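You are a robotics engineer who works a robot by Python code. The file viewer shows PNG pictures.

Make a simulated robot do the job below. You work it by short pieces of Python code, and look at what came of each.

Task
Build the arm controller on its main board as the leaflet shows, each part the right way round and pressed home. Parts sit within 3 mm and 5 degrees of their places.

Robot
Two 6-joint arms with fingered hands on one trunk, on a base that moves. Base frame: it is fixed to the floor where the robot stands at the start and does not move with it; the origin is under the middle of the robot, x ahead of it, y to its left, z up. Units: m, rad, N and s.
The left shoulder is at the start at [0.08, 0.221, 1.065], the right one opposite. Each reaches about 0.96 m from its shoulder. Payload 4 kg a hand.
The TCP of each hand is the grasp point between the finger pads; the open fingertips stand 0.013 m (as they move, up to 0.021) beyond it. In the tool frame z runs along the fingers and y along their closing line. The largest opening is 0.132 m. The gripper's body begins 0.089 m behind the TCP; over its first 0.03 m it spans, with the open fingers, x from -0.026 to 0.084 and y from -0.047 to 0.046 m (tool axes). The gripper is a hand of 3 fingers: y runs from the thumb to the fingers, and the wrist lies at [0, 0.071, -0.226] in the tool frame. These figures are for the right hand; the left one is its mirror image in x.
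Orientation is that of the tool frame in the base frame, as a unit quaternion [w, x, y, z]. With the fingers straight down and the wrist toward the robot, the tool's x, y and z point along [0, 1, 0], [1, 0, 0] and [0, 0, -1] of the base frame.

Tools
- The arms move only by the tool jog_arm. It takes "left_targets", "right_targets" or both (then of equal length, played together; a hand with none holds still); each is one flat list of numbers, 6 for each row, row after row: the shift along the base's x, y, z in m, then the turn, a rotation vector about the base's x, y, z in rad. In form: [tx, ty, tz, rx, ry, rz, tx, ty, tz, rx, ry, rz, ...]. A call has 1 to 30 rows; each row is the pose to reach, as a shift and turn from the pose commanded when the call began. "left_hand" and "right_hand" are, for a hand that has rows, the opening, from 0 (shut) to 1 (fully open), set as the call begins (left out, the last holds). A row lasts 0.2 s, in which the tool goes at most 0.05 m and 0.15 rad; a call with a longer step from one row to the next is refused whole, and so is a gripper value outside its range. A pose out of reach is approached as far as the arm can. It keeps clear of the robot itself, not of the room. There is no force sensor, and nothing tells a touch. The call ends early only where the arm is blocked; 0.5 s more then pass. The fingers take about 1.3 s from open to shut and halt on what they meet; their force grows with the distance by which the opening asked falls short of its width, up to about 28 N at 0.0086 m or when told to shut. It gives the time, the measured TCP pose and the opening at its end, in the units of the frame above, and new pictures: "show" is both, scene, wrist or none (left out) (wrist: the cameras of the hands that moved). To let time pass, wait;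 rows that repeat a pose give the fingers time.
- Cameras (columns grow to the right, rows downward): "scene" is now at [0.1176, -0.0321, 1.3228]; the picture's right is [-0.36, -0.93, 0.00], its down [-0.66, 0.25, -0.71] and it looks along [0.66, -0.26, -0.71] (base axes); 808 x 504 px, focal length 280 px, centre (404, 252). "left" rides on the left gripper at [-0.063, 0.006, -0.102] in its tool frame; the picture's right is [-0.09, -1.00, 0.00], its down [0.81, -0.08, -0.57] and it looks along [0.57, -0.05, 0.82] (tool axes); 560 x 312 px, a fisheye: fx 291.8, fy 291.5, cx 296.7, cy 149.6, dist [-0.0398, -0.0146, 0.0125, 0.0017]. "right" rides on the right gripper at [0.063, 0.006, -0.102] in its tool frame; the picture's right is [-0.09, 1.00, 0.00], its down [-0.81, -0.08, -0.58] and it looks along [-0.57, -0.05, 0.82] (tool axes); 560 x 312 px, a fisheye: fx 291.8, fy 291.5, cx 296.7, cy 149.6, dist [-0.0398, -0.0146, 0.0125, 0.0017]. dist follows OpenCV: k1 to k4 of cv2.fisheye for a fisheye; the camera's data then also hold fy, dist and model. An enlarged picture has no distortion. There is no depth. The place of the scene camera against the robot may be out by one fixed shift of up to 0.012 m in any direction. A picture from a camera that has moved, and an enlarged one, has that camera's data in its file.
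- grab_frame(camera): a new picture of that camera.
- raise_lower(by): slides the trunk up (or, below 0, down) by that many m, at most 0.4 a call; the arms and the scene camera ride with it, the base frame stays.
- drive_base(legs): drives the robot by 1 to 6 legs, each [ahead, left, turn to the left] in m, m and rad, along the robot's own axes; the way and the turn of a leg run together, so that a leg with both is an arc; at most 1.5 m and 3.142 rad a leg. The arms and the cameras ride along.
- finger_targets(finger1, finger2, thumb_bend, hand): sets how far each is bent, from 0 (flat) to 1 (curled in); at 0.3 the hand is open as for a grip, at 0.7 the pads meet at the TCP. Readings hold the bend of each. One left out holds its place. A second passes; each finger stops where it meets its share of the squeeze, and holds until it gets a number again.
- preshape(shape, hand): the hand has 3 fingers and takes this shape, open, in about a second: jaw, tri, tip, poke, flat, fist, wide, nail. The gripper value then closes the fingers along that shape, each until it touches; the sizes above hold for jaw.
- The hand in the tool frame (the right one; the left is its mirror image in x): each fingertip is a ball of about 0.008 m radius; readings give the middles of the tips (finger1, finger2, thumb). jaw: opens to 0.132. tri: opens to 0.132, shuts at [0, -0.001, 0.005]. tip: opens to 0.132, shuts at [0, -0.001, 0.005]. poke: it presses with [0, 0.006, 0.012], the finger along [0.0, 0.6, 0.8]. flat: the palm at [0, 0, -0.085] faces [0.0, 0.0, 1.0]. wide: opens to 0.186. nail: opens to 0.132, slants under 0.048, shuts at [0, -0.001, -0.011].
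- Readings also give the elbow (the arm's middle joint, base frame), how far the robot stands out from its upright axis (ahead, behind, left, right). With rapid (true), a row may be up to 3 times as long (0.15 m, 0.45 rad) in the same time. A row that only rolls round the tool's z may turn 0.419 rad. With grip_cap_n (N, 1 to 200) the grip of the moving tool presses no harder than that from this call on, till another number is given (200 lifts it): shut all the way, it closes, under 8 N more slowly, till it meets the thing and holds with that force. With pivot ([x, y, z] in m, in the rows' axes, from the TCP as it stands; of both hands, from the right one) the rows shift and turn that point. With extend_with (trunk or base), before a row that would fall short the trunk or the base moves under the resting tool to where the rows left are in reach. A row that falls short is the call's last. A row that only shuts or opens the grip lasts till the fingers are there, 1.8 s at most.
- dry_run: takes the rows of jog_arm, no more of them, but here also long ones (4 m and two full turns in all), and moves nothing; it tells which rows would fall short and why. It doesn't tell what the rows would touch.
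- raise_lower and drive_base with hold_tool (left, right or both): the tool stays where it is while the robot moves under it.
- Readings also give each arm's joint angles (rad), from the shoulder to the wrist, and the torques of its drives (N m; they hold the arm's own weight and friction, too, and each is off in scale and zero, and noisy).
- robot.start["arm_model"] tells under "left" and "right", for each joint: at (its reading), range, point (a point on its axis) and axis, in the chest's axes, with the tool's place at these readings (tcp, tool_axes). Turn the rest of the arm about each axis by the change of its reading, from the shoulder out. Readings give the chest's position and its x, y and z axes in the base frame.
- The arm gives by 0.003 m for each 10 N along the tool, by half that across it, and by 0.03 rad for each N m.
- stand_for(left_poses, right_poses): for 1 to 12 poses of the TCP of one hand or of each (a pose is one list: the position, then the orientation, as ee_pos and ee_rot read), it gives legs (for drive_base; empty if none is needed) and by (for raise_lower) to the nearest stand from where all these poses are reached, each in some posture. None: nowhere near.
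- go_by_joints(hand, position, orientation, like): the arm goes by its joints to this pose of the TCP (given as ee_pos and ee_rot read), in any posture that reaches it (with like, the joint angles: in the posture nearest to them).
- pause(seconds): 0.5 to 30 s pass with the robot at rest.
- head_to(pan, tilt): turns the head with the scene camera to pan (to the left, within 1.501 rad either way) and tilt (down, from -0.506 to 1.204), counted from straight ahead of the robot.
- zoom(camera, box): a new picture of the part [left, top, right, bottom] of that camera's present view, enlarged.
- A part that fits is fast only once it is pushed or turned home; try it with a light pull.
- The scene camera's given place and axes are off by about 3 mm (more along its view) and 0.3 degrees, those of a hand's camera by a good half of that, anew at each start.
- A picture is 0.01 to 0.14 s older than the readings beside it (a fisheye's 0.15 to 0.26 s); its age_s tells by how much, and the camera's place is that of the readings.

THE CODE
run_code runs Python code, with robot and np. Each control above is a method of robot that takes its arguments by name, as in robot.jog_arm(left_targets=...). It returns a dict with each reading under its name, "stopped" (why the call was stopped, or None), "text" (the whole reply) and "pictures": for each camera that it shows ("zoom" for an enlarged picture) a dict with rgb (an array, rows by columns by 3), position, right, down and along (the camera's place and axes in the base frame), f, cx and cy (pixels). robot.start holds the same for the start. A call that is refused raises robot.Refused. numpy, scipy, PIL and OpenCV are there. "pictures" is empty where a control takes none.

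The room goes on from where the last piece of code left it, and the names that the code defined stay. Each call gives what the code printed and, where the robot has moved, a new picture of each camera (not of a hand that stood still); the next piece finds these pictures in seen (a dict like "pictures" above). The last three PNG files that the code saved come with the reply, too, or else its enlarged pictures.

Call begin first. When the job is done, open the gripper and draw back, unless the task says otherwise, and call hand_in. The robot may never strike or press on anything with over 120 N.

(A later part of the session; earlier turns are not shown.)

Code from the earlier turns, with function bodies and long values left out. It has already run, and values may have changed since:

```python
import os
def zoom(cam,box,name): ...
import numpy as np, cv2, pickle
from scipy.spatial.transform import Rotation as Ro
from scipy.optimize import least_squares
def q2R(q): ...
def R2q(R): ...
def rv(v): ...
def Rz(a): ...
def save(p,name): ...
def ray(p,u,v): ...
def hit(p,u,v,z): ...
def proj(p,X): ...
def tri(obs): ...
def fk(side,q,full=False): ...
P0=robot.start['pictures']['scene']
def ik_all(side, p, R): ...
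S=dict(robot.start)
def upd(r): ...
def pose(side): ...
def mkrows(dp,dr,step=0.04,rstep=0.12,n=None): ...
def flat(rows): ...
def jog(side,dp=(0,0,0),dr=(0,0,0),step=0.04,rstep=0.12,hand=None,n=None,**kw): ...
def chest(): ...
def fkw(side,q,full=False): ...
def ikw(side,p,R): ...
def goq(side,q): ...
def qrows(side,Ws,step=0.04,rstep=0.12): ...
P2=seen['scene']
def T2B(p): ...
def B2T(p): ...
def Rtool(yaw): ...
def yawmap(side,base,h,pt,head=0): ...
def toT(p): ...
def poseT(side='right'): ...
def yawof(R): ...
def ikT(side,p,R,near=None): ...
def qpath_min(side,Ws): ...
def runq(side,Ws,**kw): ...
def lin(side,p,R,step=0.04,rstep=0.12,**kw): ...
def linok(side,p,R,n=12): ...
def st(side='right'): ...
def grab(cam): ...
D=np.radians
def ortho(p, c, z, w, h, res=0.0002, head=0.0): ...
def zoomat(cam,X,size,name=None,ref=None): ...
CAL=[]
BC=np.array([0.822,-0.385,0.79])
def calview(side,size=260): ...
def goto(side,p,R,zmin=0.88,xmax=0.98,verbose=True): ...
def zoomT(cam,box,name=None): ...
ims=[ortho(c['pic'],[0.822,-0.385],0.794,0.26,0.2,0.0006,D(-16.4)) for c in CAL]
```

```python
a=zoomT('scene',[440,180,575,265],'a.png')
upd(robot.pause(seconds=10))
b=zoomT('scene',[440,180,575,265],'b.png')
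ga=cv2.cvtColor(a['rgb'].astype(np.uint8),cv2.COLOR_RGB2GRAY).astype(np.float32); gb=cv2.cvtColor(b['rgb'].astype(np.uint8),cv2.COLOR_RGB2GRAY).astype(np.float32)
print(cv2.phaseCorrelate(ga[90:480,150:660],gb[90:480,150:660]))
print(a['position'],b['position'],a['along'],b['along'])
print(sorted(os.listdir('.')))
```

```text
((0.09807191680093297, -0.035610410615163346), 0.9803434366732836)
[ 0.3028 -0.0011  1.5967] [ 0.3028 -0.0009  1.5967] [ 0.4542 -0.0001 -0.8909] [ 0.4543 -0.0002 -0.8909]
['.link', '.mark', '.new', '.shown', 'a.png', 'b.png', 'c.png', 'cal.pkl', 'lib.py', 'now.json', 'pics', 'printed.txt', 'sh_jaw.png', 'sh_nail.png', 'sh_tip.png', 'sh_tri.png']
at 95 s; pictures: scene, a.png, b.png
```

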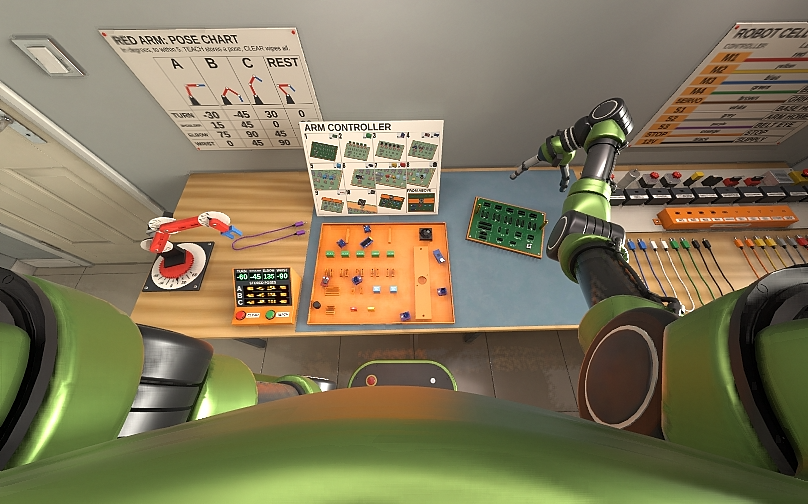

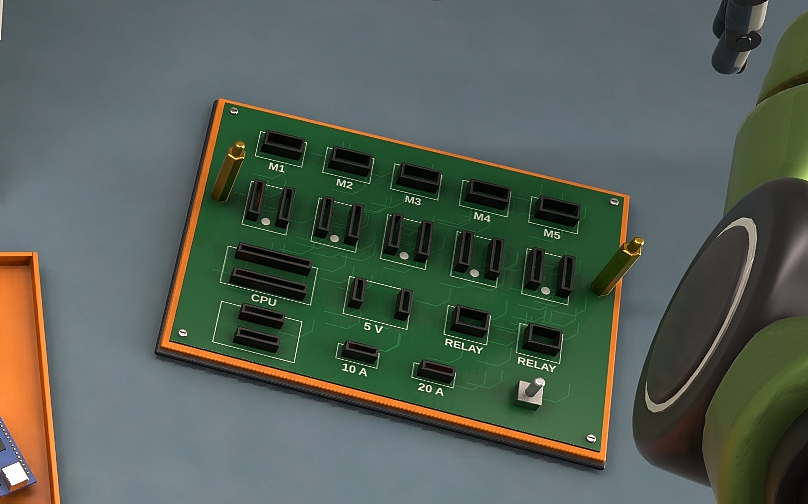

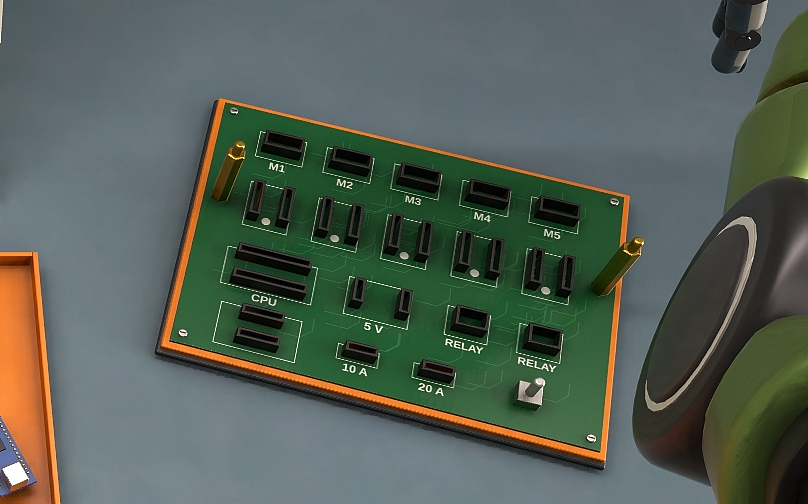

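```python
lib2=r'''
from scipy.ndimage import map_coordinates
def camR(p): 
    M=np.array([p['right'],p['down'],p['along']]).T; U,_,V=np.linalg.svd(M); return U@V
def setcam(p,R,t):
    q=dict(p); q['position']=np.array(t,float); q['right']=R[:,0].copy(); q['down']=R[:,1].copy(); q['along']=R[:,2].copy(); return q
def into(p,R,t):   # express camera in frame with pose (R,t)
    return setcam(p,R.T@camR(p),R.T@(np.array(p['position'])-t))
def rays(p,uv):
    x=(uv[...,0]-p['cx'])/p['f']; y=(uv[...,1]-p['cy'])/p.get('fy',p['f'])
    if p.get('dist') is not None and len(p.get('dist')):
        k=p['dist']; td=np.hypot(x,y); t=td.copy()
        for i in range(15): t=td/(1+k[0]*t**2+k[1]*t**4+k[2]*t**6+k[3]*t**8)
        s=np.tan(t)/np.maximum(td,1e-9); x=x*s; y=y*s
    return np.stack([x,y,np.ones_like(x)],-1)
def samp(im,uv,order=1):
    return map_coordinates(im,[uv[...,1],uv[...,0]],order=order,mode='constant',cval=np.nan)
def UV(u,v,z=0): return np.array([v,-u,z])*1e-3
'''
open('lib2.py','w').write(lib2); exec(lib2)
RECT=[(u,62,28,19) for u in(-80,-40,0,40,80)]+[(u,18,26,32) for u in(-80,-40,0,40,80)]+[(-72,-28,52,26),(-10,-28,36,26),(40,-28,24,20),(80,-28,24,20),(-72,-67,46,28),(-16,-66,23,10),(26,-66,23,10)]
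def mklines():
    P=[];N=[];ID=[]
    for k,(u,v,w,h) in enumerate(RECT):
        for j,(sx,sy) in enumerate([(-1,0),(1,0),(0,-1),(0,1)]):
            L=h if sx else w
            for s in np.arange(-L/2+1.5,L/2-1.49,1.0):
                P.append(UV(u+sx*w/2+(0 if sx else s),v+sy*h/2+(s if sx else 0))); N.append(UV(sx,sy)*1e3); ID.append(k*4+j)
    return np.array(P),np.array(N),np.array(ID)
LP,LN,LID=mklines()
def measure_lines(p,rng):
    im=p['rgb'].astype(np.float32); Wt=im.min(2)*0.5+im[...,0]*0.5; G=im[...,1]
    s=np.arange(-rng-0.0012,rng+0.00121,0.0001)
    Tn=np.cross(LN,[0,0,1.]); prof=0; pg=0
    for a in(-0.0004,0,0.0004):
        X=LP[:,None,:]+s[None,:,None]*LN[:,None,:]+a*Tn[:,None,:]
        uv=proj(p,X); prof=prof+samp(Wt,uv)/3; pg=pg+samp(G,uv)/3
    k=9; rid=np.full(prof.shape,-1e3); rid[:,k:-k]=prof[:,k:-k]-np.maximum(prof[:,:-2*k],prof[:,2*k:]); rid[np.isnan(rid)]=-1e3
    rid[:,:12]=-1e3; rid[:,-12:]=-1e3
    i=rid.argmax(1); ok=[];off=[]
    for n in range(len(LP)):
        j=i[n]
        if rid[n,j]<22: ok.append(False); off.append(0); continue
        seg=prof[n,j-k:j+k+1]; a,b=pg[n,j-k],pg[n,j+k]
        good=min(a,b)>0.72*max(a,b) and a>prof[n,j-k]+8 and b>prof[n,j+k]+8
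        w=np.clip(seg-(seg.max()*0.4+max(seg[0],seg[-1])*0.6),0,None)
        ok.append(bool(good and w.sum()>0)); off.append((w*s[j-k:j+k+1]).sum()/max(w.sum(),1e-6))
    ok=np.array(ok); off=np.array(off); X=LP+off[:,None]*LN
    return np.where(ok)[0],rays(p,proj(p,X[ok]))
def solve_pose(p,P,N,rc,fs,prior=None):
    R0=camR(p); t0=np.array(p['position'])
    def f(x):
        d=rc@(rv(x[3:]*1e-3/0.2)@R0).T; t=t0+x[:3]*1e-3
        X=t+d*((P[:,2]-t[2])/d[:,2])[:,None]
        r=((X-P)*N).sum(1)*1e3
        return np.concatenate([r,x*1e-3])
    s=least_squares(f,np.zeros(6),loss='cauchy',f_scale=fs)
    x=s.x; return setcam(p,rv(x[3:]*1e-3/0.2)@R0,t0+x[:3]*1e-3),f(x)[:-6]
def track_lines(p,sched=((0.005,1.5),(0.003,0.6),(0.0012,0.2),(0.0006,0.12))):
    for rng,fs in sched:
        idx,rc=measure_lines(p,rng)
        if len(idx)<20: return p,idx,np.array([9.])
        p,res=solve_pose(p,LP[idx],LN[idx],rc,fs)
    return p,idx,res
BR0=Rz(D(-16.4)); Bt0=np.array([0.822,-0.385,0.794])+BR0@UV(11.2,1.7)
Bt1=Bt0+BR0@UV(-31.5,-22)
allres={}
for i,c in enumerate(CAL):
    pb,idx,res=track_lines(into(c['pic'],BR0,Bt0 if i<2 else Bt1)); c['pb']=pb
    for a,b in zip(LID[idx],res): allres.setdefault(a,[]).append(b)
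    Rb=camR(c['pic'])@camR(pb).T; tb=c['pic']['position']-Rb@pb['position']
    print(i,len(idx),'%.3f'%np.median(np.abs(res)),tb,np.degrees(Ro.from_matrix(Rb).as_euler('ZYX')))
for k,r_ in enumerate(RECT): print(r_,np.round([np.median(allres.get(k*4+j,[np.nan])) for j in range(4)],2))
```

```text
0 1010 0.041 [ 0.8207 -0.3962  0.7942] [-16.2531   0.1537   0.2873]
1 927 0.096 [ 0.8211 -0.3957  0.7941] [-16.5448  -0.1566   0.2481]
2 1029 0.041 [ 0.8023 -0.3591  0.7981] [-15.0675   0.1085   0.1245]
3 977 0.117 [ 0.8094 -0.3605  0.793 ] [-16.3764   0.0505   0.0891]
4 1088 0.099 [ 0.8076 -0.3613  0.7977] [-16.7528   0.3353   0.2146]
5 707 0.057 [ 0.8052 -0.3578  0.7944] [-17.7396   0.0853   0.2028]
6 1167 0.076 [ 0.8117 -0.3593  0.7958] [-17.1478  -0.1151  -0.1853]
7 1100 0.069 [ 0.808  -0.3587  0.7945] [-17.6163   0.2962  -0.0366]
8 1129 0.123 [ 0.8086 -0.3604  0.7971] [-17.2993   0.4667   0.0144]
9 1155 0.061 [ 0.8101 -0.3597  0.7957] [-16.6345  -0.1742  -0.1791]
10 1005 0.113 [ 0.8107 -0.3596  0.7966] [-15.6996   0.112   -0.1099]
11 1027 0.117 [ 0.8107 -0.3612  0.7987] [-17.1266   0.0621  -0.3595]
(-80, 62, 28, 19) [-0.25 -0.01 -0.25  0.01]
(-40, 62, 28, 19) [-0.28  0.02 -0.21  0.  ]
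(0, 62, 28, 19) [-0.26 -0.13 -0.19 -0.01]
(40, 62, 28, 19) [-0.26 -0.01 -0.08 -0.02]
(80, 62, 28, 19) [-0.12 -0.02 -0.12 -0.04]
(-80, 18, 26, 32) [-0.22 -0.19 -0.19 -0.09]
(-40, 18, 26, 32) [-0.28 -0.   -0.15 -0.1 ]
(0, 18, 26, 32) [-0.27 -0.16 -0.11 -0.12]
(40, 18, 26, 32) [-0.26  0.01 -0.08 -0.14]
(80, 18, 26, 32) [-0.25 -0.01 -0.06 -0.09]
(-72, -28, 52, 26) [-0.2  -0.14 -0.03 -0.06]
(-10, -28, 36, 26) [-0.27  0.   -0.17 -0.13]
(40, -28, 24, 20) [-0.27 -0.01 -0.09 -0.07]
(80, -28, 24, 20) [-0.27 -0.03 -0.04 -0.1 ]
(-72, -67, 46, 28) [-0.21 -0.03 -0.03 -0.06]
(-16, -66, 23, 10) [-0.16 -0.05 -0.02 -0.07]
(26, -66, 23, 10) [-0.21 -0.09 -0.02 -0.06]
at 95 s; pictures: none, as the robot has not moved
```

```python
# refine line model by the measured offsets
off=np.array([np.median(allres.get(i,[0])) for i in range(len(RECT)*4)])
LP0=LP.copy()
for it in range(3):
    LP=LP0+LN*off[LID][:,None]*1e-3; allres={}
    for c in CAL:
        pb,idx,res=track_lines(c['pb'],((0.0006,0.1),(0.0006,0.08))); c['pb']=pb
        for a,b in zip(LID[idx],res): allres.setdefault(a,[]).append(b)
    off+=np.array([np.median(allres.get(i,[0])) for i in range(len(RECT)*4)])
print(np.round(off.reshape(-1,4),2).T, np.median(np.abs(res)))
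BR=Rz(D(-16.8)); Bt=np.array([0.809,-0.360,0.796])
def boardview(side='right',size=260,c=None):
    z=zoomat(side,Bt if c is None else c,size,ref=nomcam(side))
    pb,idx,res=track_lines(into(z,BR,Bt))
    Rb=camR(z)@camR(pb).T; tb=z['position']-Rb@pb['position']
    print(len(idx),'%.3f'%np.median(np.abs(res)),'board',tb,np.degrees(Ro.from_matrix(Rb).as_euler('ZYX')),'cam',pb['position']*1e3,'read',z['position']*1e3)
    return z,pb
RC0={'right':rv([-0.4622,-0.5083,1.6062])}
_p=robot.start['pictures']['left']; RC0['left']=q2R(robot.start['left_ee_rot']).T@camR(_p)
TC0={'right':np.array([0.063,0.006,-0.102]),'left':np.array([-0.063,0.006,-0.102])}
def nomcam(side):
    if side=='scene': return grab('scene')
    p,R=poseT(side); return setcam(robot.start['pictures'][side],R@RC0[side],p+R@TC0[side])
boardview()
lin('right',[0.86,-0.40,0.91],Rtool(D(-135))); st(); boardview()
upd(robot.pause(seconds=1)); st(); boardview()
upd(robot.pause(seconds=1)); st(); boardview()
```

```text
[[-0.25 -0.27 -0.26 -0.29 -0.15 -0.24 -0.26 -0.26 -0.27 -0.29 -0.25 -0.25 -0.26 -0.27 -0.25 -0.17 -0.18]
 [-0.02  0.   -0.13  0.02  0.03 -0.19 -0.03 -0.17  0.01  0.   -0.17 -0.02 -0.02 -0.01 -0.05 -0.09 -0.11]
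 [-0.26 -0.24 -0.22 -0.2  -0.18 -0.19 -0.17 -0.15 -0.13 -0.11 -0.18 -0.16 -0.13 -0.11 -0.18 -0.15 -0.13]
 [-0.02 -0.04 -0.06 -0.08 -0.1  -0.1  -0.12 -0.14 -0.16 -0.18 -0.11 -0.13 -0.15 -0.16 -0.1  -0.12 -0.13]] 0.04274115441284254
1057 0.039 board [ 0.8101 -0.3594  0.7953] [-17.1366   0.0491  -0.256 ] cam [151.0071 -44.2062 236.0033] read [ 941.913  -445.1918 1031.4   ]
right T [ 0.8594 -0.3985  0.9109] yaw -135.04 tilt 0.23 q [0.405, 0.579, 0.0, 1.297, 0.637, -1.571, 2.051] w 0.132 t 96.5
1166 0.009 board [ 0.8084 -0.3577  0.7938] [-18.2954   0.2794  -0.2039] cam [114.0178 -57.2797 218.8278] read [ 899.9457 -447.4615 1012.3   ]
right T [ 0.8599 -0.3988  0.9111] yaw -134.95 tilt 0.26 q [0.405, 0.581, 0.0, 1.295, 0.637, -1.573, 2.049] w 0.132 t 97.5
1177 0.009 board [ 0.8088 -0.3598  0.795 ] [-17.0488   0.2585  -0.1599] cam [112.3313 -57.7397 217.8735] read [ 900.4265 -447.5985 1012.5   ]
right T [ 0.8599 -0.3988  0.9111] yaw -134.95 tilt 0.26 q [0.405, 0.581, 0.0, 1.295, 0.637, -1.573, 2.049] w 0.132 t 98.5
1157 0.009 board [ 0.8088 -0.3598  0.795 ] [-17.0474   0.257   -0.1603] cam [112.3221 -57.7416 217.8778] read [ 900.3332 -447.6343 1012.5   ]
at 99 s; pictures: scene, right, 097_zoom.png, 099_zoom.png, 101_zoom.png
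```

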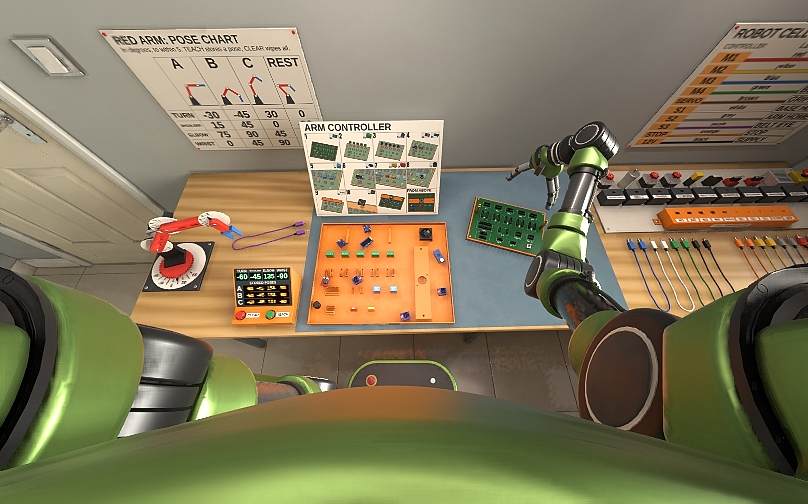

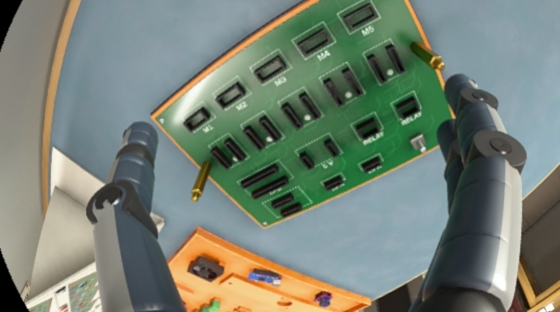

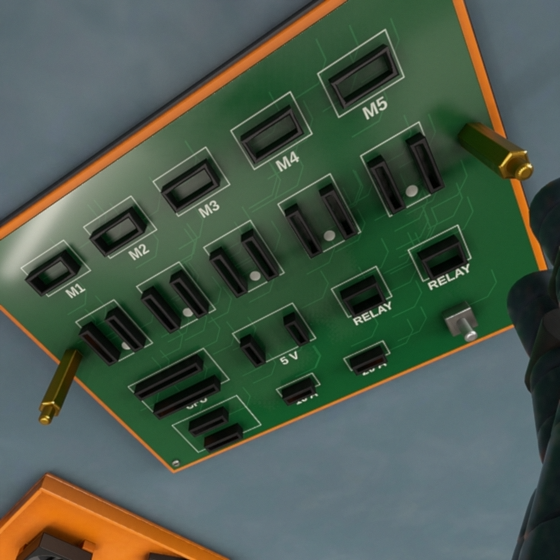

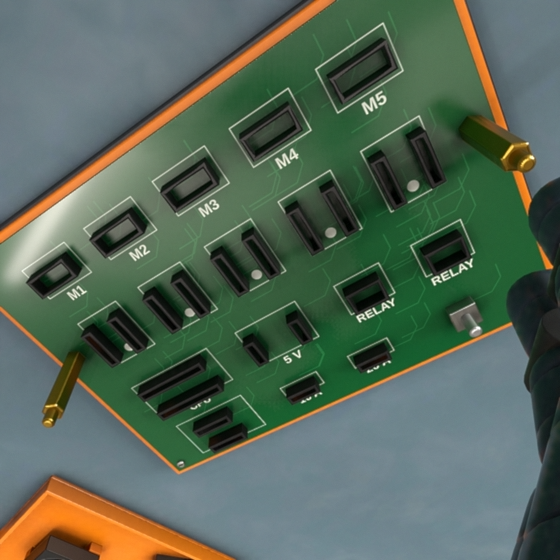

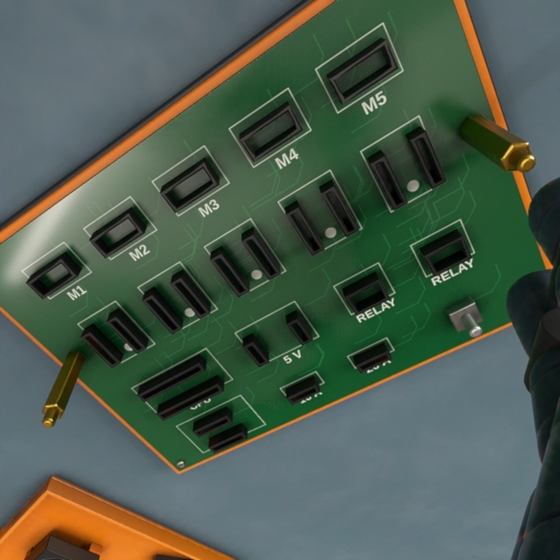

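```python
o4=off.reshape(-1,4).copy()
du=(o4[:,1]-o4[:,0])/2; dv=(o4[:,3]-o4[:,2])/2; uu=np.array([r_[0] for r_ in RECT]); vv=np.array([r_[1] for r_ in RECT])
k=np.polyfit(uu,dv,1); print(k,np.polyfit(vv,du,1))
LP=LP0+LN*off[LID][:,None]*1e-3
LP[:,0]-=np.polyval(k,-LP[:,1]*1e3)*1e-3; LP[:,1]+=du.mean()*1e-3
def settle(t=0.7): return upd(robot.pause(seconds=t))
CAL2=[]
def cv2_(size=260):
    settle(); z,pb=boardview('right',size); p,R=poseT('right'); CAL2.append(dict(pic=z,pb=pb,p=p,R=R,q=S['right_joint angles']))
cv2_()
Bc=Bt.copy()
def views(L):
    for yaw,dz,of,lat,size in L:
        R=Rtool(D(yaw)); p=Bc+of*R[:,0]+lat*R[:,1]; p[2]=dz
        m=linok('right',p,R)
        if m<0.03: print('skip',yaw,m); continue
        lin('right',p,R); cv2_(size)
views([(-110,0.885,0.04,0,260),(-160,0.885,0.05,0,260),(-178,0.90,0.08,0,240),(-150,0.96,0.09,0,220)])
lin('right',[0.68,-0.42,0.97],Rtool(D(-150)))
goto('right',[0.68,-0.42,0.97],Rtool(D(135)))
views([(135,0.95,0.09,0,220),(145,0.89,0.06,0,260),(110,0.89,0.07,0,260),(85,0.885,0.04,0,260),(100,0.92,0.09,0,240)])
```

```text
[-0.0005  0.0287] [0.0003 0.0931]
1153 0.008 board [ 0.8088 -0.3599  0.795 ] [-17.0622   0.2424  -0.1787] cam [112.3422 -57.6934 217.7969] read [ 900.3332 -447.6343 1012.5   ]
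1065 0.016 board [ 0.8096 -0.3584  0.7953] [-17.1107   0.1093  -0.3982] cam [101.8063 -13.4441 191.7675] read [ 903.7347 -400.0664  987.    ]
1085 0.008 board [ 0.8089 -0.3604  0.7955] [-17.0773   0.2619  -0.1757] cam [ 62.1125 -92.8643 191.8496] read [ 842.0336 -467.0872  987.3   ]
1117 0.012 board [ 0.8084 -0.3595  0.7948] [-17.094    0.3081  -0.0146] cam [  42.0164 -136.3235  207.0854] read [ 809.5404 -502.4587 1001.7   ]
1135 0.010 board [ 0.8087 -0.3608  0.7953] [-17.1547   0.2601  -0.1596] cam [ 107.1647 -109.4202  265.9447] read [ 880.216  -496.5755 1061.1   ]
right T [ 0.6811 -0.4201  0.9699] yaw 134.74 tilt 0.26 q [0.4, 0.155, 0.0, 2.133, -0.248, -1.62, -2.852] w 0.132 t 119.4
1049 0.009 board [ 0.8068 -0.3584  0.7959] [-17.159    0.2101   0.2519] cam [ -75.8851 -132.3616  256.1076] read [ 695.7749 -463.8139 1051.7   ]
1068 0.009 board [ 0.8072 -0.3597  0.796 ] [-17.1023   0.2557   0.1909] cam [ -42.2156 -114.5108  197.099 ] read [ 733.8628 -457.5693  992.9   ]
981 0.008 board [ 0.8073 -0.3581  0.7958] [-17.0779   0.0483   0.2813] cam [-107.7998  -74.4995  197.6628] read [ 682.2533 -398.6361  993.2   ]
887 0.019 board [ 0.806  -0.3581  0.7957] [-17.1576  -0.0763   0.2607] cam [-99.421  -15.2202 190.6432] read [ 705.9813 -344.0273  986.1   ]
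1040 0.009 board [ 0.8072 -0.3575  0.7945] [-17.1062  -0.0158   0.3416] cam [-137.0973  -65.1955  227.5972] read [ 656.5498 -380.7503 1021.7   ]
at 129 s; pictures: scene, right, 129_zoom.png, 132_zoom.png, 135_zoom.png
```

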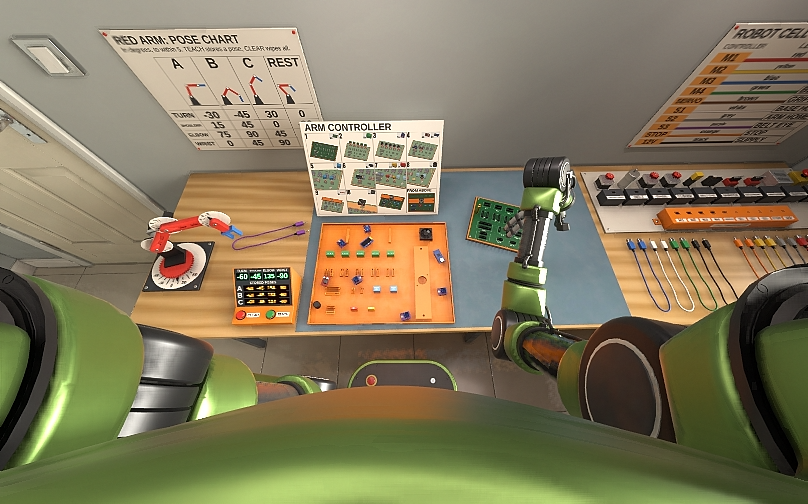

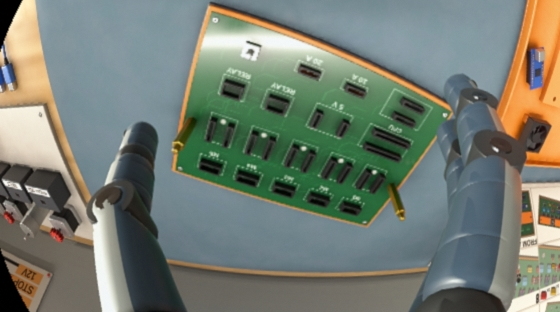

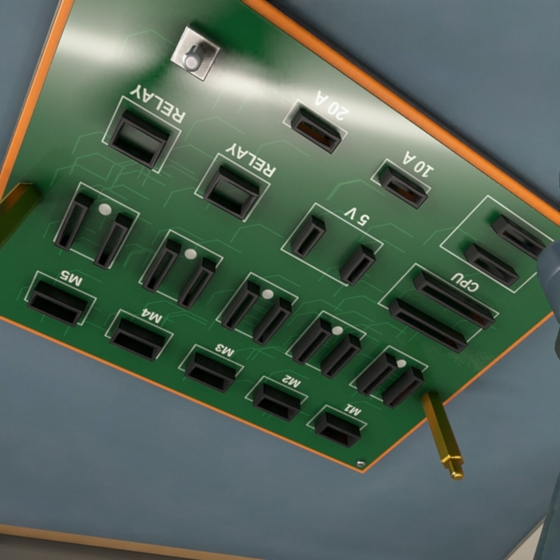

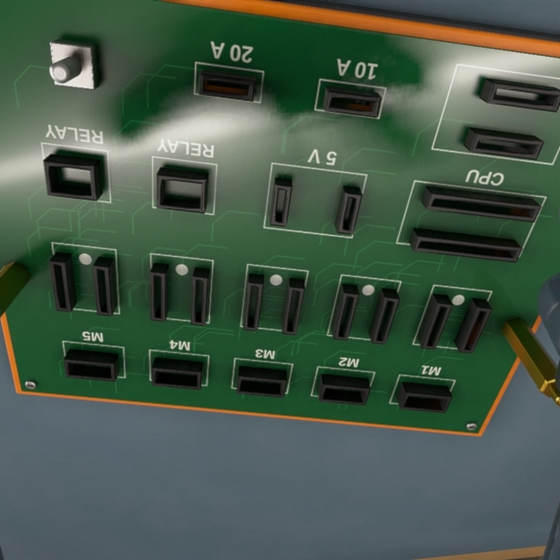

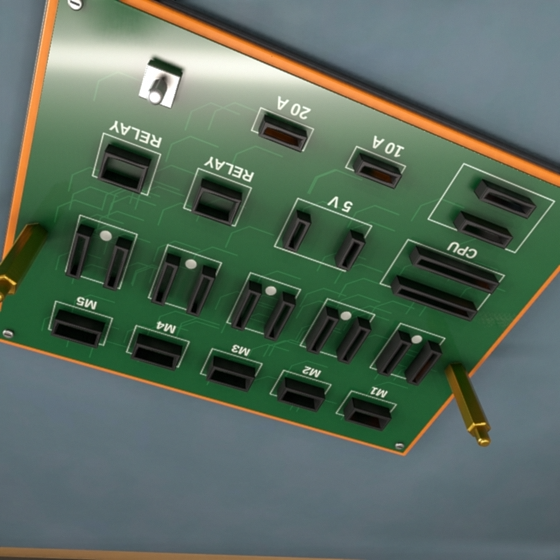

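```python
def f(x,show=False):
    Rb=Rz(x[3]); tb=x[:3]; dR=rv(x[4:7]); dt=x[7:10]; out=[]
    for c in CAL2:
        R=camR(c['pic']); t=c['pic']['position']+R@dt; R=R@dR
        e1=(Rb@c['pb']['position']+tb-t)*1e3; e2=np.degrees(Ro.from_matrix(Rb@camR(c['pb'])@R.T).as_rotvec())
        if show: print(e1,e2)
        out+=list(e1/0.5)+list(e2/0.05)
    return np.array(out)
s=least_squares(f,np.r_[Bt,D(-17.1),np.zeros(6)],x_scale=1e-3); x=s.x; f(x,True); print(x[:3],np.degrees(x[3:7]),x[7:]*1e3)
BR=Rz(x[3]); Bt=x[:3].copy(); CORR={'right':(rv(x[4:7]),x[7:10].copy())}
print(np.array([c['R'].T@(c['pic']['position']-c['p']) for c in CAL2])*1e3)
print(np.array([Ro.from_matrix(c['R'].T@camR(c['pic'])).as_rotvec() for c in CAL2]))
print([ (fkw('right',c['q'])[0]-T2B(c['p']))*1e3 for c in CAL2])
```

```text
[0.4298 0.3298 0.4648] [-0.0367  0.0046 -0.0492]
[ 0.1413 -0.5109 -0.0617] [ 0.103  -0.0203 -0.0004]
[ 0.1578  0.1181 -0.2932] [ 0.0893  0.009  -0.0321]
[-0.4577 -0.2506  0.5482] [ 0.0232  0.0045 -0.0172]
[-0.3206  0.5702  0.0043] [0.0213 0.0142 0.0445]
[ 0.1982  0.0143 -0.423 ] [-0.0126  0.0121  0.0479]
[ 0.192  -0.0327 -0.6529] [ 0.0035 -0.0105 -0.0075]
[-0.657  -0.0736 -0.3622] [ 0.0298  0.0431 -0.0312]
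[ 0.7666 -0.0907 -0.278 ] [0.0591 0.0235 0.0484]
[-0.4505 -0.0739  1.0538] [-0.0121  0.0614 -0.0034]
[ 0.8084 -0.3582  0.7259] [-18.2441   0.0802  -0.9018   0.7524] [  3.2625 -38.3333  57.747 ]
[[  63.5427    6.22   -101.142 ]
 [  61.5745    4.2157 -102.2369]
 [  63.3257    5.9167 -102.7606]
 [  62.9676    5.4647  -99.7829]
 [  64.2109    5.4605 -101.9908]
 [  62.388     6.122  -102.4283]
 [  62.8495    6.23   -102.5758]
 [  62.5951    6.5192 -101.9394]
 [  64.0963    6.3637 -102.583 ]
 [  62.8437    6.5209 -101.9993]]
[[-0.4643 -0.5089  1.6048]
 [-0.4633 -0.5079  1.6056]
 [-0.4624 -0.5068  1.6062]
 [-0.4645 -0.5075  1.6073]
 [-0.4635 -0.5069  1.6065]
 [-0.4655 -0.5076  1.6056]
 [-0.463  -0.5072  1.6042]
 [-0.4625 -0.5081  1.603 ]
 [-0.4632 -0.5096  1.6066]
 [-0.464  -0.5084  1.6051]]
[array([-1.7863, -0.327 ,  2.7617]), array([-1.9819,  1.7645,  3.2091]), array([-1.7612,  0.4213,  3.365 ]), array([-2.0506,  0.153 ,  0.8496]), array([-1.0782,  0.3696,  3.2883]), array([-1.5242,  0.29  ,  2.946 ]), array([-1.9309,  0.7307,  2.6873]), array([-2.1605,  0.016 ,  1.7615]), array([-1.7759,  0.1308,  3.3377]), array([-1.6939,  0.5688,  3.058 ])]
at 129 s; pictures: none, as the robot has not moved
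```

```python
def lookpose(side,target,yaw,tilts,dist):
    R=Rtool(D(yaw))@rv([D(tilts[0]),0,0])@rv([0,D(tilts[1]),0])
    ax=R@RC0[side][:,2]; return np.array(target)-ax*dist-R@TC0[side],R
for yaw,tl,dist in [(110,(0,-20),0.33),(120,(0,30),0.24),(120,(-25,15),0.26),(120,(28,15),0.27),(100,(25,-10),0.31)]:
    p,R=lookpose('right',Bt,yaw,tl,dist); m=linok('right',p,R)
    lo=min((p+R@np.array([0,y,0.013]))[2] for y in(-0.08,0.08))
    print(p,m,lo)
    if m>0.03 and lo>0.875:
        lin('right',p,R); cv2_(260)
def f2(x): return np.r_[f(x),x[7:10]/0.002,x[4:7]/0.004]
s=least_squares(f2,np.r_[0.808,-0.359,0.795,D(-17.1),np.zeros(6)],x_scale=1e-3); x=s.x; f(x,True); print(x[:3],np.degrees(x[3:7]),x[7:]*1e3)
print(np.sqrt(np.diag(np.linalg.inv(s.jac.T@s.jac)))*1e3)
BR=Rz(x[3]); Bt=x[:3].copy(); CORR={'right':(rv(x[4:7]),x[7:10].copy())}
```

```text
[ 0.6393 -0.4073  0.8407] 0.2990874376142627 0.8285005803186856
[ 0.7901 -0.3608  0.8448] 0.2685692486170974 0.8335386866500157
[ 0.7852 -0.4263  0.8463] 0.2700687562912585 0.8011566293171393
[ 0.7222 -0.3242  0.8442] 0.28967397638435366 0.7955627236653784
[ 0.6603 -0.3189  0.8387] 0.29103056231228797 0.7932895334744027
[0.4379 0.3693 0.466 ] [-0.0349  0.0004 -0.0498]
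[ 0.2252 -0.8305 -0.0625] [ 0.1068 -0.0202 -0.001 ]
[-0.194   0.2834 -0.2926] [ 0.0877  0.0118 -0.0327]
[-0.3806 -0.3313  0.5534] [ 0.0204  0.0007 -0.0178]
[-0.0036  0.9049  0.006 ] [0.0199 0.0136 0.0439]
[ 0.1242 -0.3496 -0.4197] [-0.0183  0.009   0.0473]
[-0.1402  0.3723 -0.6434] [-0.0002 -0.0078 -0.0081]
[-0.5289 -0.2667 -0.3721] [ 0.031   0.0399 -0.0318]
[ 0.773   0.1154 -0.2904] [0.0588 0.019  0.0478]
[-0.313  -0.2672  1.0554] [-0.0121  0.0627 -0.004 ]
[ 0.8084 -0.3581  0.7951] [-17.2396   0.0787  -0.3232  -0.0695] [1.154  1.6015 1.2149]
[0.1988 0.1989 2.0041 3.5193 0.2753 2.0309 2.8801 0.4828 1.162  1.6374]
at 129 s; pictures: none, as the robot has not moved
```

```python
for yaw,tl,dist in [(120,(0,-22),0.36),(120,(0,28),0.30),(125,(-22,15),0.34),(125,(28,15),0.36),(110,(25,-10),0.42)]:
    p,R=lookpose('right',Bt+[0,0,0.0],yaw,tl,dist)
    lo=min((p+R@np.array([0,y,0.013]))[2] for y in(-0.08,0.08))
    if lo<0.885: p[2]+=0.885-lo
    m=linok('right',p,R); print(p,m)
    if m>0.03:
        p0,R0=poseT(); lin('right',p0+[0,0,max(0,p[2]-p0[2])],R0)
        lin('right',[p[0],p[1],max(p[2],p0[2])],R); lin('right',p,R); cv2_(220)
s=least_squares(f2,np.r_[0.808,-0.359,0.795,D(-17.1),np.zeros(6)],x_scale=1e-3); x=s.x; f(x,True); print(x[:3],np.degrees(x[3:7]),x[7:]*1e3)
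print(np.sqrt(np.diag(np.linalg.inv(s.jac.T@s.jac)))*1e3)
BR=Rz(x[3]); Bt=x[:3].copy(); CORR={'right':(rv(x[4:7]),x[7:10].copy())}
```

```text
[ 0.6244 -0.4488  0.9201] 0.2957058930255181
839 0.018 board [ 0.8059 -0.3588  0.7958] [-16.954    0.1129   0.2362] cam [-217.6668 -203.9462  196.1703] read [ 538.3734 -491.2634  991.6   ]
[ 0.7785 -0.3636  0.9728] 0.2013753832548617
1092 0.009 board [ 0.8074 -0.3577  0.7951] [-17.2271   0.1692   0.2724] cam [-36.5558 -13.3969 295.7381] read [ 768.9117 -361.246  1090.9   ]
[ 0.779  -0.4581  0.9891] 0.17459748450664336
1117 0.011 board [ 0.8084 -0.3583  0.7965] [-17.1614   0.1627   0.2547] cam [   9.6931 -152.5396  303.0941] read [ 773.0539 -508.4109 1098.9   ]
[ 0.6692 -0.3133  0.9857] 0.16879175219600295
1089 0.012 board [ 0.8068 -0.3573  0.7956] [-17.1525   0.1814   0.1986] cam [-213.4085   12.7531  288.8177] read [ 607.2613 -283.4449 1085.1   ]
[ 0.5697 -0.3357  0.9758] 0.049872415794864455
887 0.022 board [ 0.8067 -0.3575  0.7934] [-17.008    0.1472   0.2055] cam [-324.36    -61.2592  260.4771] read [ 478.9811 -322.3298 1054.5   ]
[0.3657 0.3343 0.5049] [-0.0379 -0.01   -0.0369]
[ 0.1268 -0.9748 -0.0238] [ 0.1085 -0.0306  0.0118]
[-0.2233  0.2786 -0.2528] [ 0.0806  0.0042 -0.0199]
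[-0.3195 -0.2931  0.5926] [ 0.011  -0.0048 -0.0049]
[-0.0057  0.9099  0.0455] [0.0142 0.0047 0.0567]
[ 0.3251 -0.3562 -0.3811] [-0.0287  0.0119  0.0601]
[ 0.0039  0.3981 -0.6031] [-0.0109 -0.0063  0.0048]
[-0.3091 -0.3027 -0.3336] [ 0.0232  0.0467 -0.019 ]
[ 1.025   0.054  -0.2522] [0.0547 0.0284 0.0606]
[-0.0711 -0.3644  1.0952] [-0.0186  0.0711  0.0088]
[ 0.2656  0.5765 -1.0601] [ 0.0022  0.0011 -0.0405]
[ 0.2505 -0.0857  0.7626] [-0.0126 -0.0213 -0.0147]
[-0.6711 -0.432  -0.5941] [ 0.0022  0.0196 -0.0488]
[-0.2719 -0.1669 -0.5158] [ 0.0531 -0.0183  0.0235]
[-0.4909  0.4244  1.0157] [ 0.0319 -0.0236 -0.0093]
[ 0.8085 -0.3582  0.7936] [-17.1638   0.0697  -0.2822  -0.1177] [0.9276 0.5864 2.3925]
[0.1735 0.175  0.4805 0.714  0.2266 0.4416 0.6138 0.1989 0.3144 0.4019]
at 148 s; pictures: scene, right, 151_zoom.png, 156_zoom.png, 161_zoom.png
```

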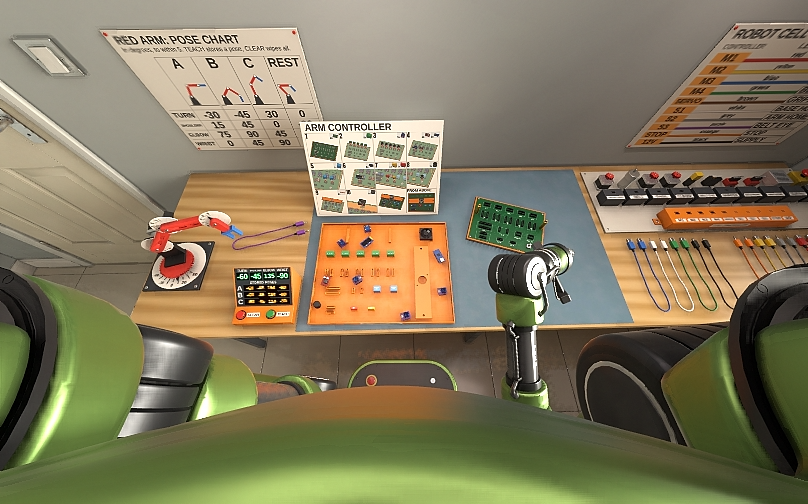

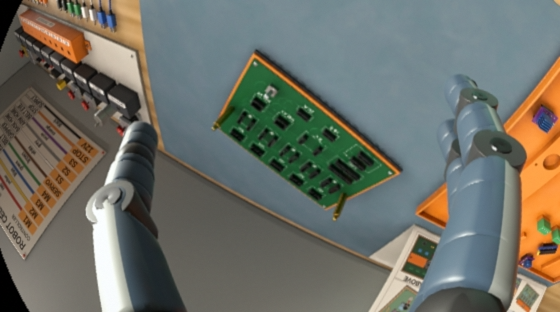

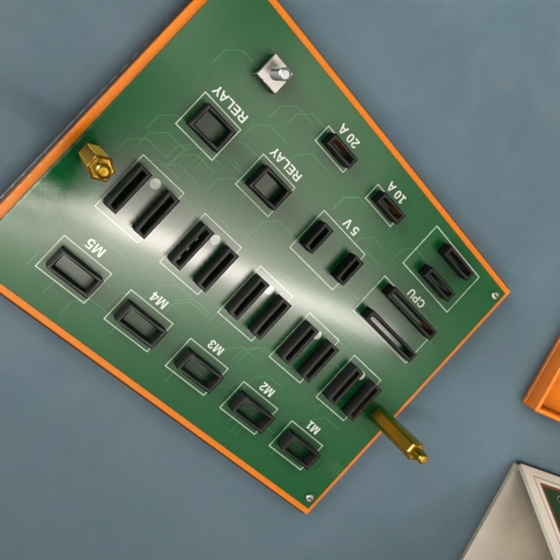

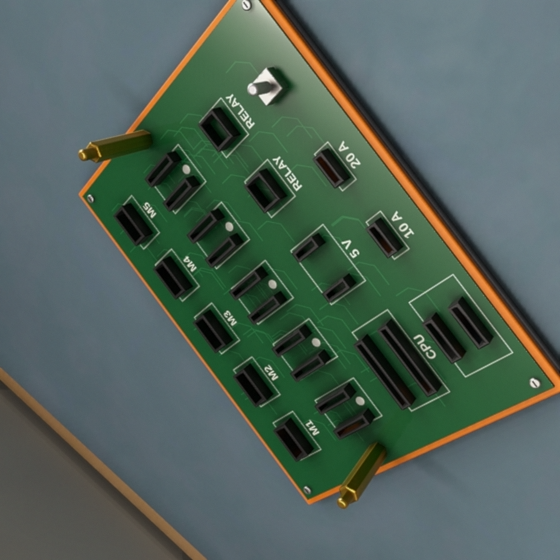

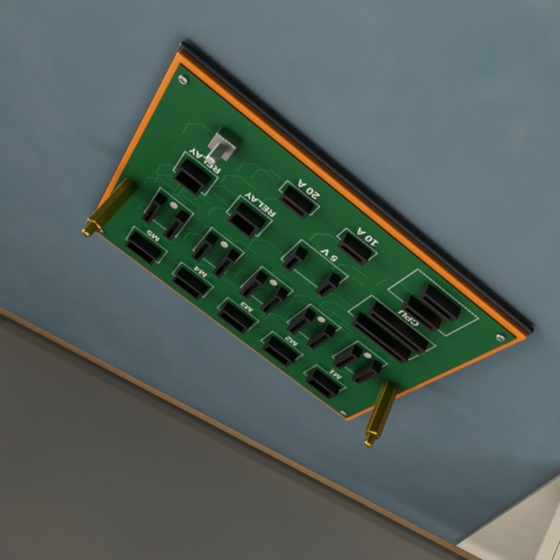

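```python
def corr(p,side='right'):
    if side not in CORR: return p
    R=camR(p); return setcam(p,R@CORR[side][0],p['position']+R@CORR[side][1])
for c in CAL: c['pb']=track_lines(c['pb'],((0.001,0.1),(0.0006,0.08)))[0]
VB=[c['pb'] for c in CAL]+[c['pb'] for c in CAL2[:10]]
def stack(V,c,z,w,h,res):
    ims=np.array([ortho(p,c,z,w,h,res) for p in V]).astype(np.float32); ims[ims.sum(-1)==0]=np.nan
    return ims
import warnings; warnings.filterwarnings('ignore')
outs=[]
for z in [6,7,8,9,10]:
    m=np.nanmedian(stack(VB,UV(0,40),z*1e-3,0.036,0.07,0.00014),0); outs.append(np.clip(np.nan_to_num(m)*2.2,0,255))
save(np.hstack(outs),'a.png')
```

```text
at 148 s; pictures: a.png
```

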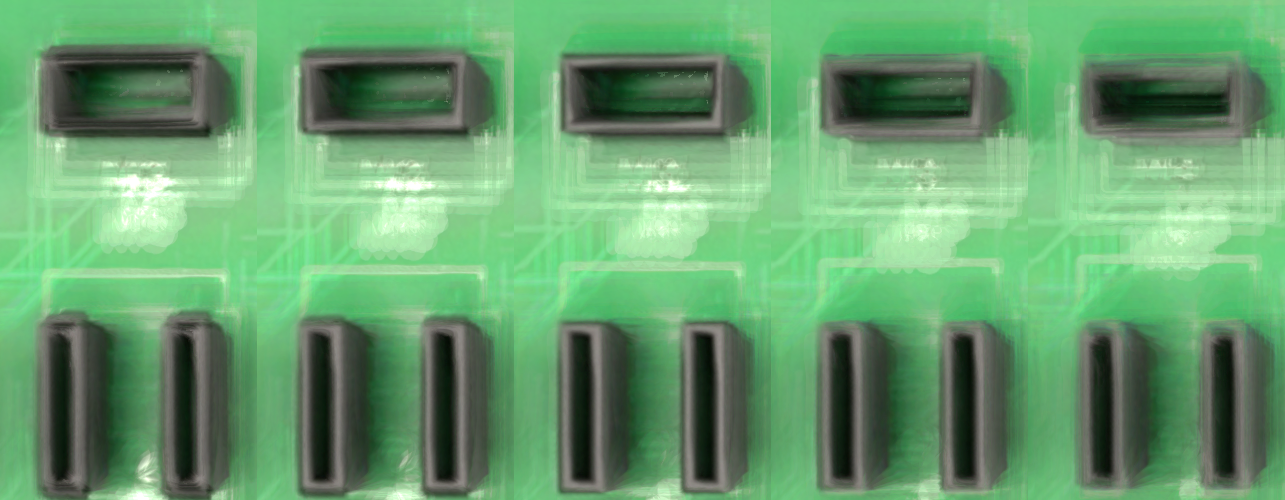

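```python
from PIL import ImageDraw
def grid(im,c,res,step=10,col=(255,255,0)):
    im=np.ascontiguousarray(np.clip(im,0,255).astype(np.uint8)); H,W=im.shape[:2]
    u0,v0=-c[1]*1e3,c[0]*1e3; r=res*1e3
    for u in np.arange(np.ceil((u0-W/2*r)/step)*step,u0+W/2*r,step):
        x=int(round(W/2+(u-u0)/r)); cv2.line(im,(x,0),(x,8),col); cv2.putText(im,'%g'%u,(x-10,20),0,0.35,col)
        for v in np.arange(np.ceil((v0-H/2*r)/step)*step,v0+H/2*r,step):
            y=int(round(H/2-(v-v0)/r)); cv2.circle(im,(x,y),1,col,-1)
    for v in np.arange(np.ceil((v0-H/2*r)/step)*step,v0+H/2*r,step):
        y=int(round(H/2-(v-v0)/r)); cv2.putText(im,'%g'%v,(0,y+4),0,0.35,col)
    return im
m=np.nan_to_num(np.nanmedian(stack(VB,UV(-50,-48),0.008,0.12,0.08,0.0001),0)); save(grid(m*2,UV(-50,-48),0.0001),'a.png')
m=np.nan_to_num(np.nanmedian(stack(VB,UV(55,-48),0.008,0.10,0.08,0.0001),0)); save(grid(m*2,UV(55,-48),0.0001),'b.png')
m=np.nan_to_num(np.nanmedian(stack(VB,UV(20,38),0.008,0.10,0.08,0.0001),0)); save(grid(m*2,UV(20,38),0.0001),'c.png')
```

```text
at 148 s; pictures: a.png, b.png, c.png
```

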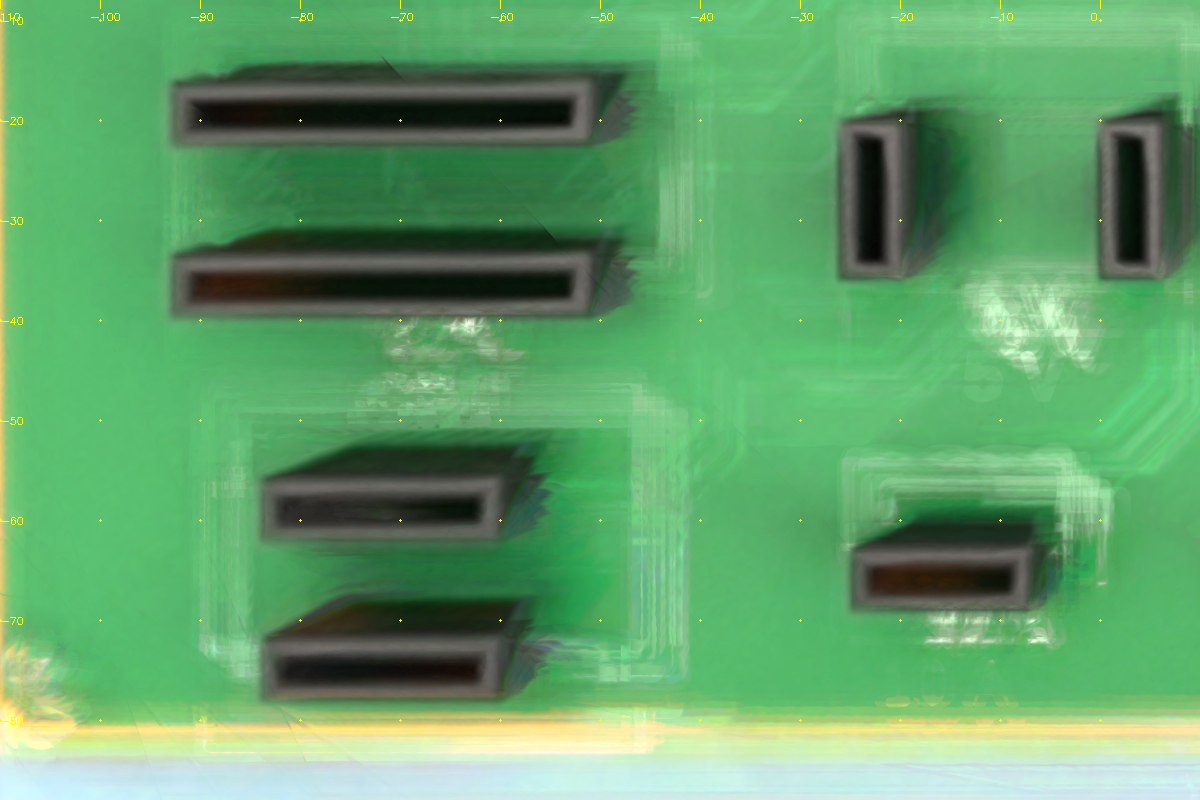

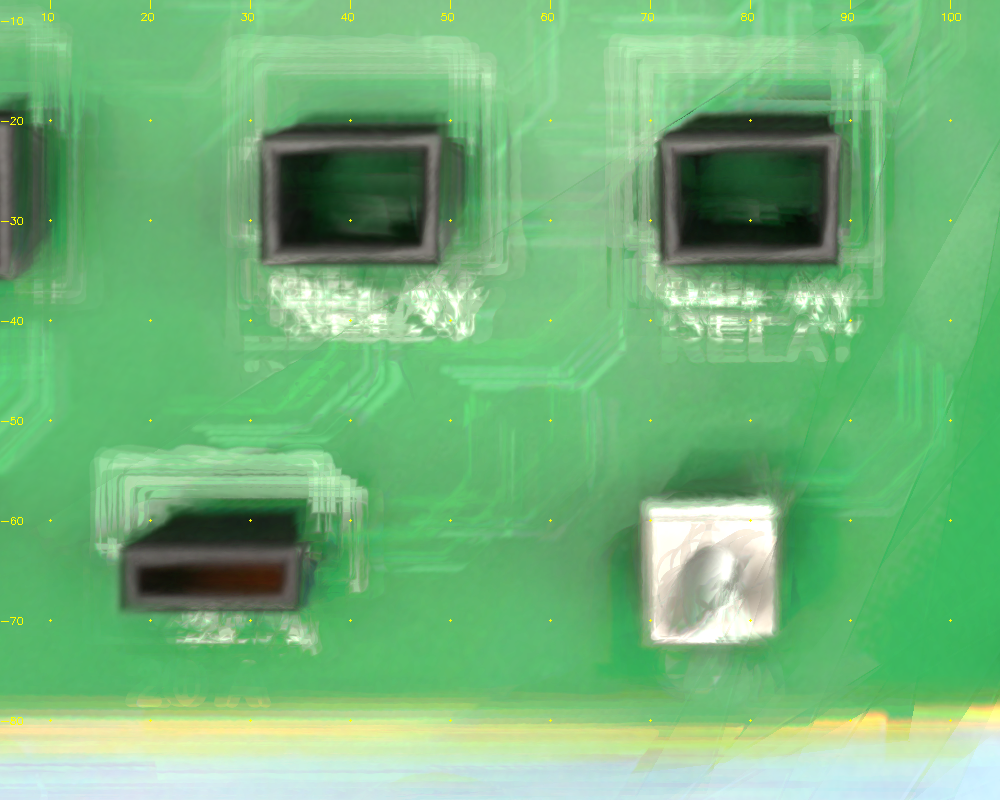

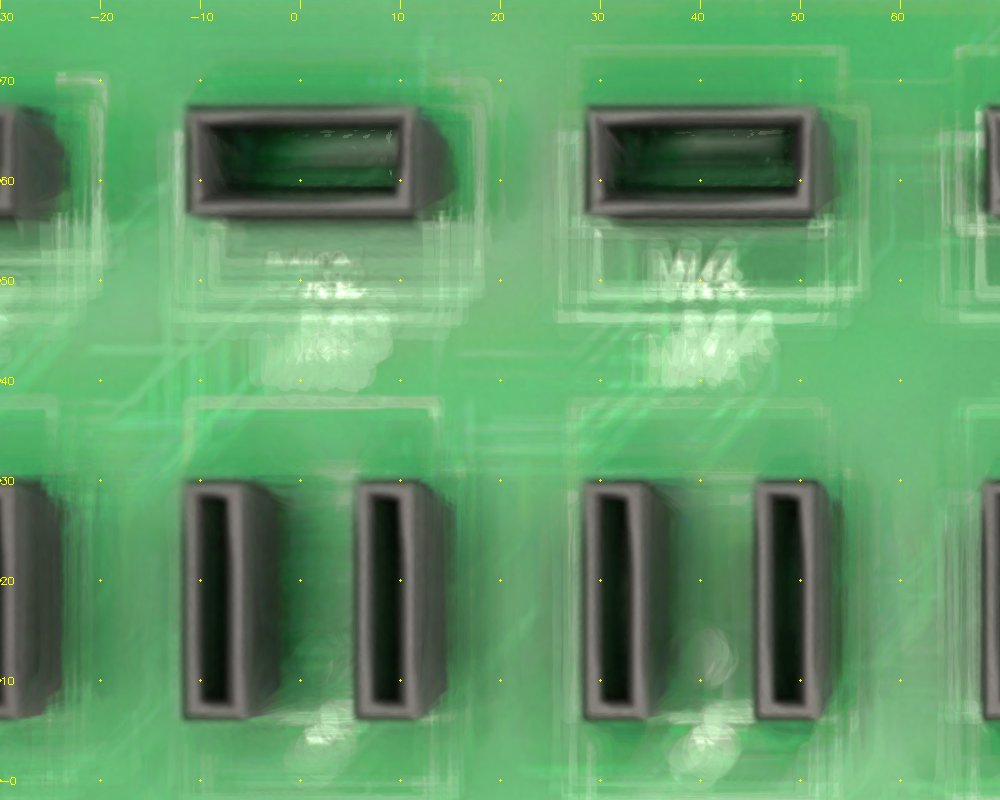

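```python
g=grab('scene')
for nm,a,b,c_ in [('tl',(305,105),(323,192),(300,122)),('tr',(447,105),(439,192),(443,120)),('bl',(314,208),(331,270),(316,215))]:
    print(nm,tri([(toT(P0),*a),(toT(P2),*b),(g,*c_)]))
R=Rtool(D(100))@rv([0,D(-25),0]); p=np.array([0.66,0.07,0.97]); print(linok('right',p,R))
lin('right',p,R); settle(); st()
```

```text
tl (array([1.0078, 0.3025, 1.047 ]), [0.0025363947670799312, 0.005086962592070616, 0.003112955845313858])
tr (array([ 1.0155, -0.118 ,  1.0444]), [0.0004575164446908093, 0.0037463279125201257, 0.0032922535359474554])
bl (array([0.8599, 0.3011, 0.7857]), [0.0019457903767517153, 0.0024564355571313813, 0.004366051259925274])
-0.13075261612497124
right T [ 0.6194 -0.1243  0.9717] yaw 103.88 tilt 22.51 q [-0.672, -0.075, 0.0, 2.3, -1.119, -2.009, -1.686] w 0.132 t 150.9
at 151 s; pictures: scene, right
```

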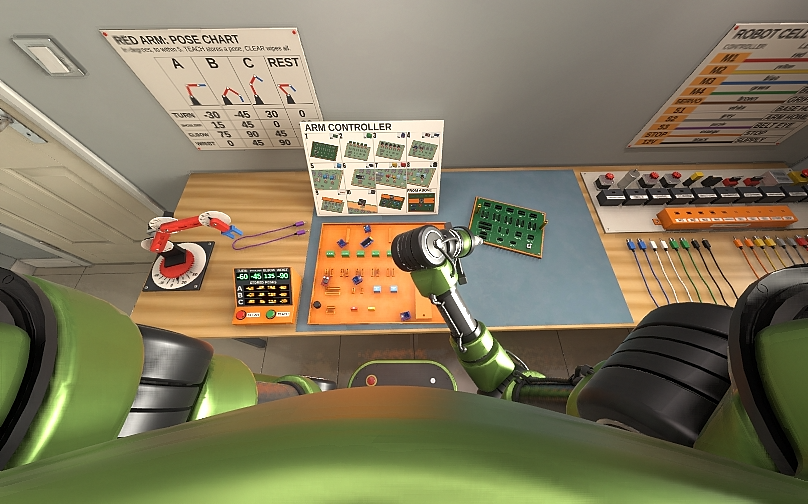

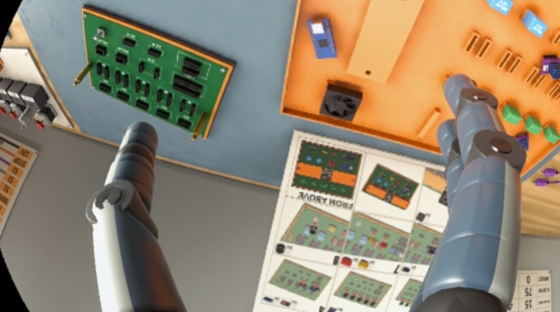

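```python
class Halt(Exception): pass
_upd=upd
def upd(r):
    _upd(r)
    extra=[l for l in r['text'].split('\n') if not any(l.startswith(k) for k in('clock','left_','right_','trunk travel','robot x','stands out','chest','head pan'))]
    if extra and any(('short' in l or 'block' in l or 'back' in l) for l in extra): print('TEXT:',extra)
    return r
def go(side,p,R,step=0.04,rstep=0.12,**kw):
    m=linok(side,p,R)
    if m<0.015: raise Halt('not reachable %.3f %s'%(m,p))
    r=lin(side,p,R,step,rstep,**kw)
    if r['stopped']: raise Halt('stopped '+str(r['stopped']))
    return r
go('right',[0.66,-0.12,0.95],Rtool(D(125))@rv([0,D(-22),0])) if linok('right',[0.66,-0.12,0.95],Rtool(D(125))@rv([0,D(-22),0]))>0.015 else print('x')
st()
R=Rtool(D(108))@rv([0,D(-25),0]); p=np.array([0.76,0.03,0.96]); print(linok('right',p,R))
go('right',p,R); settle(); st()
```

```text
right T [ 0.6569 -0.1211  0.9501] yaw 125.00 tilt 21.83 q [-0.391, -0.122, 0.0, 2.33, -0.602, -1.656, -1.876] w 0.132 t 152.1
0.15196366980179965
right T [0.7604 0.0326 0.9608] yaw 108.27 tilt 25.18 q [-0.672, 0.321, 0.0, 1.796, -0.843, -1.861, -1.419] w 0.132 t 154.5
at 155 s; pictures: scene, right
```

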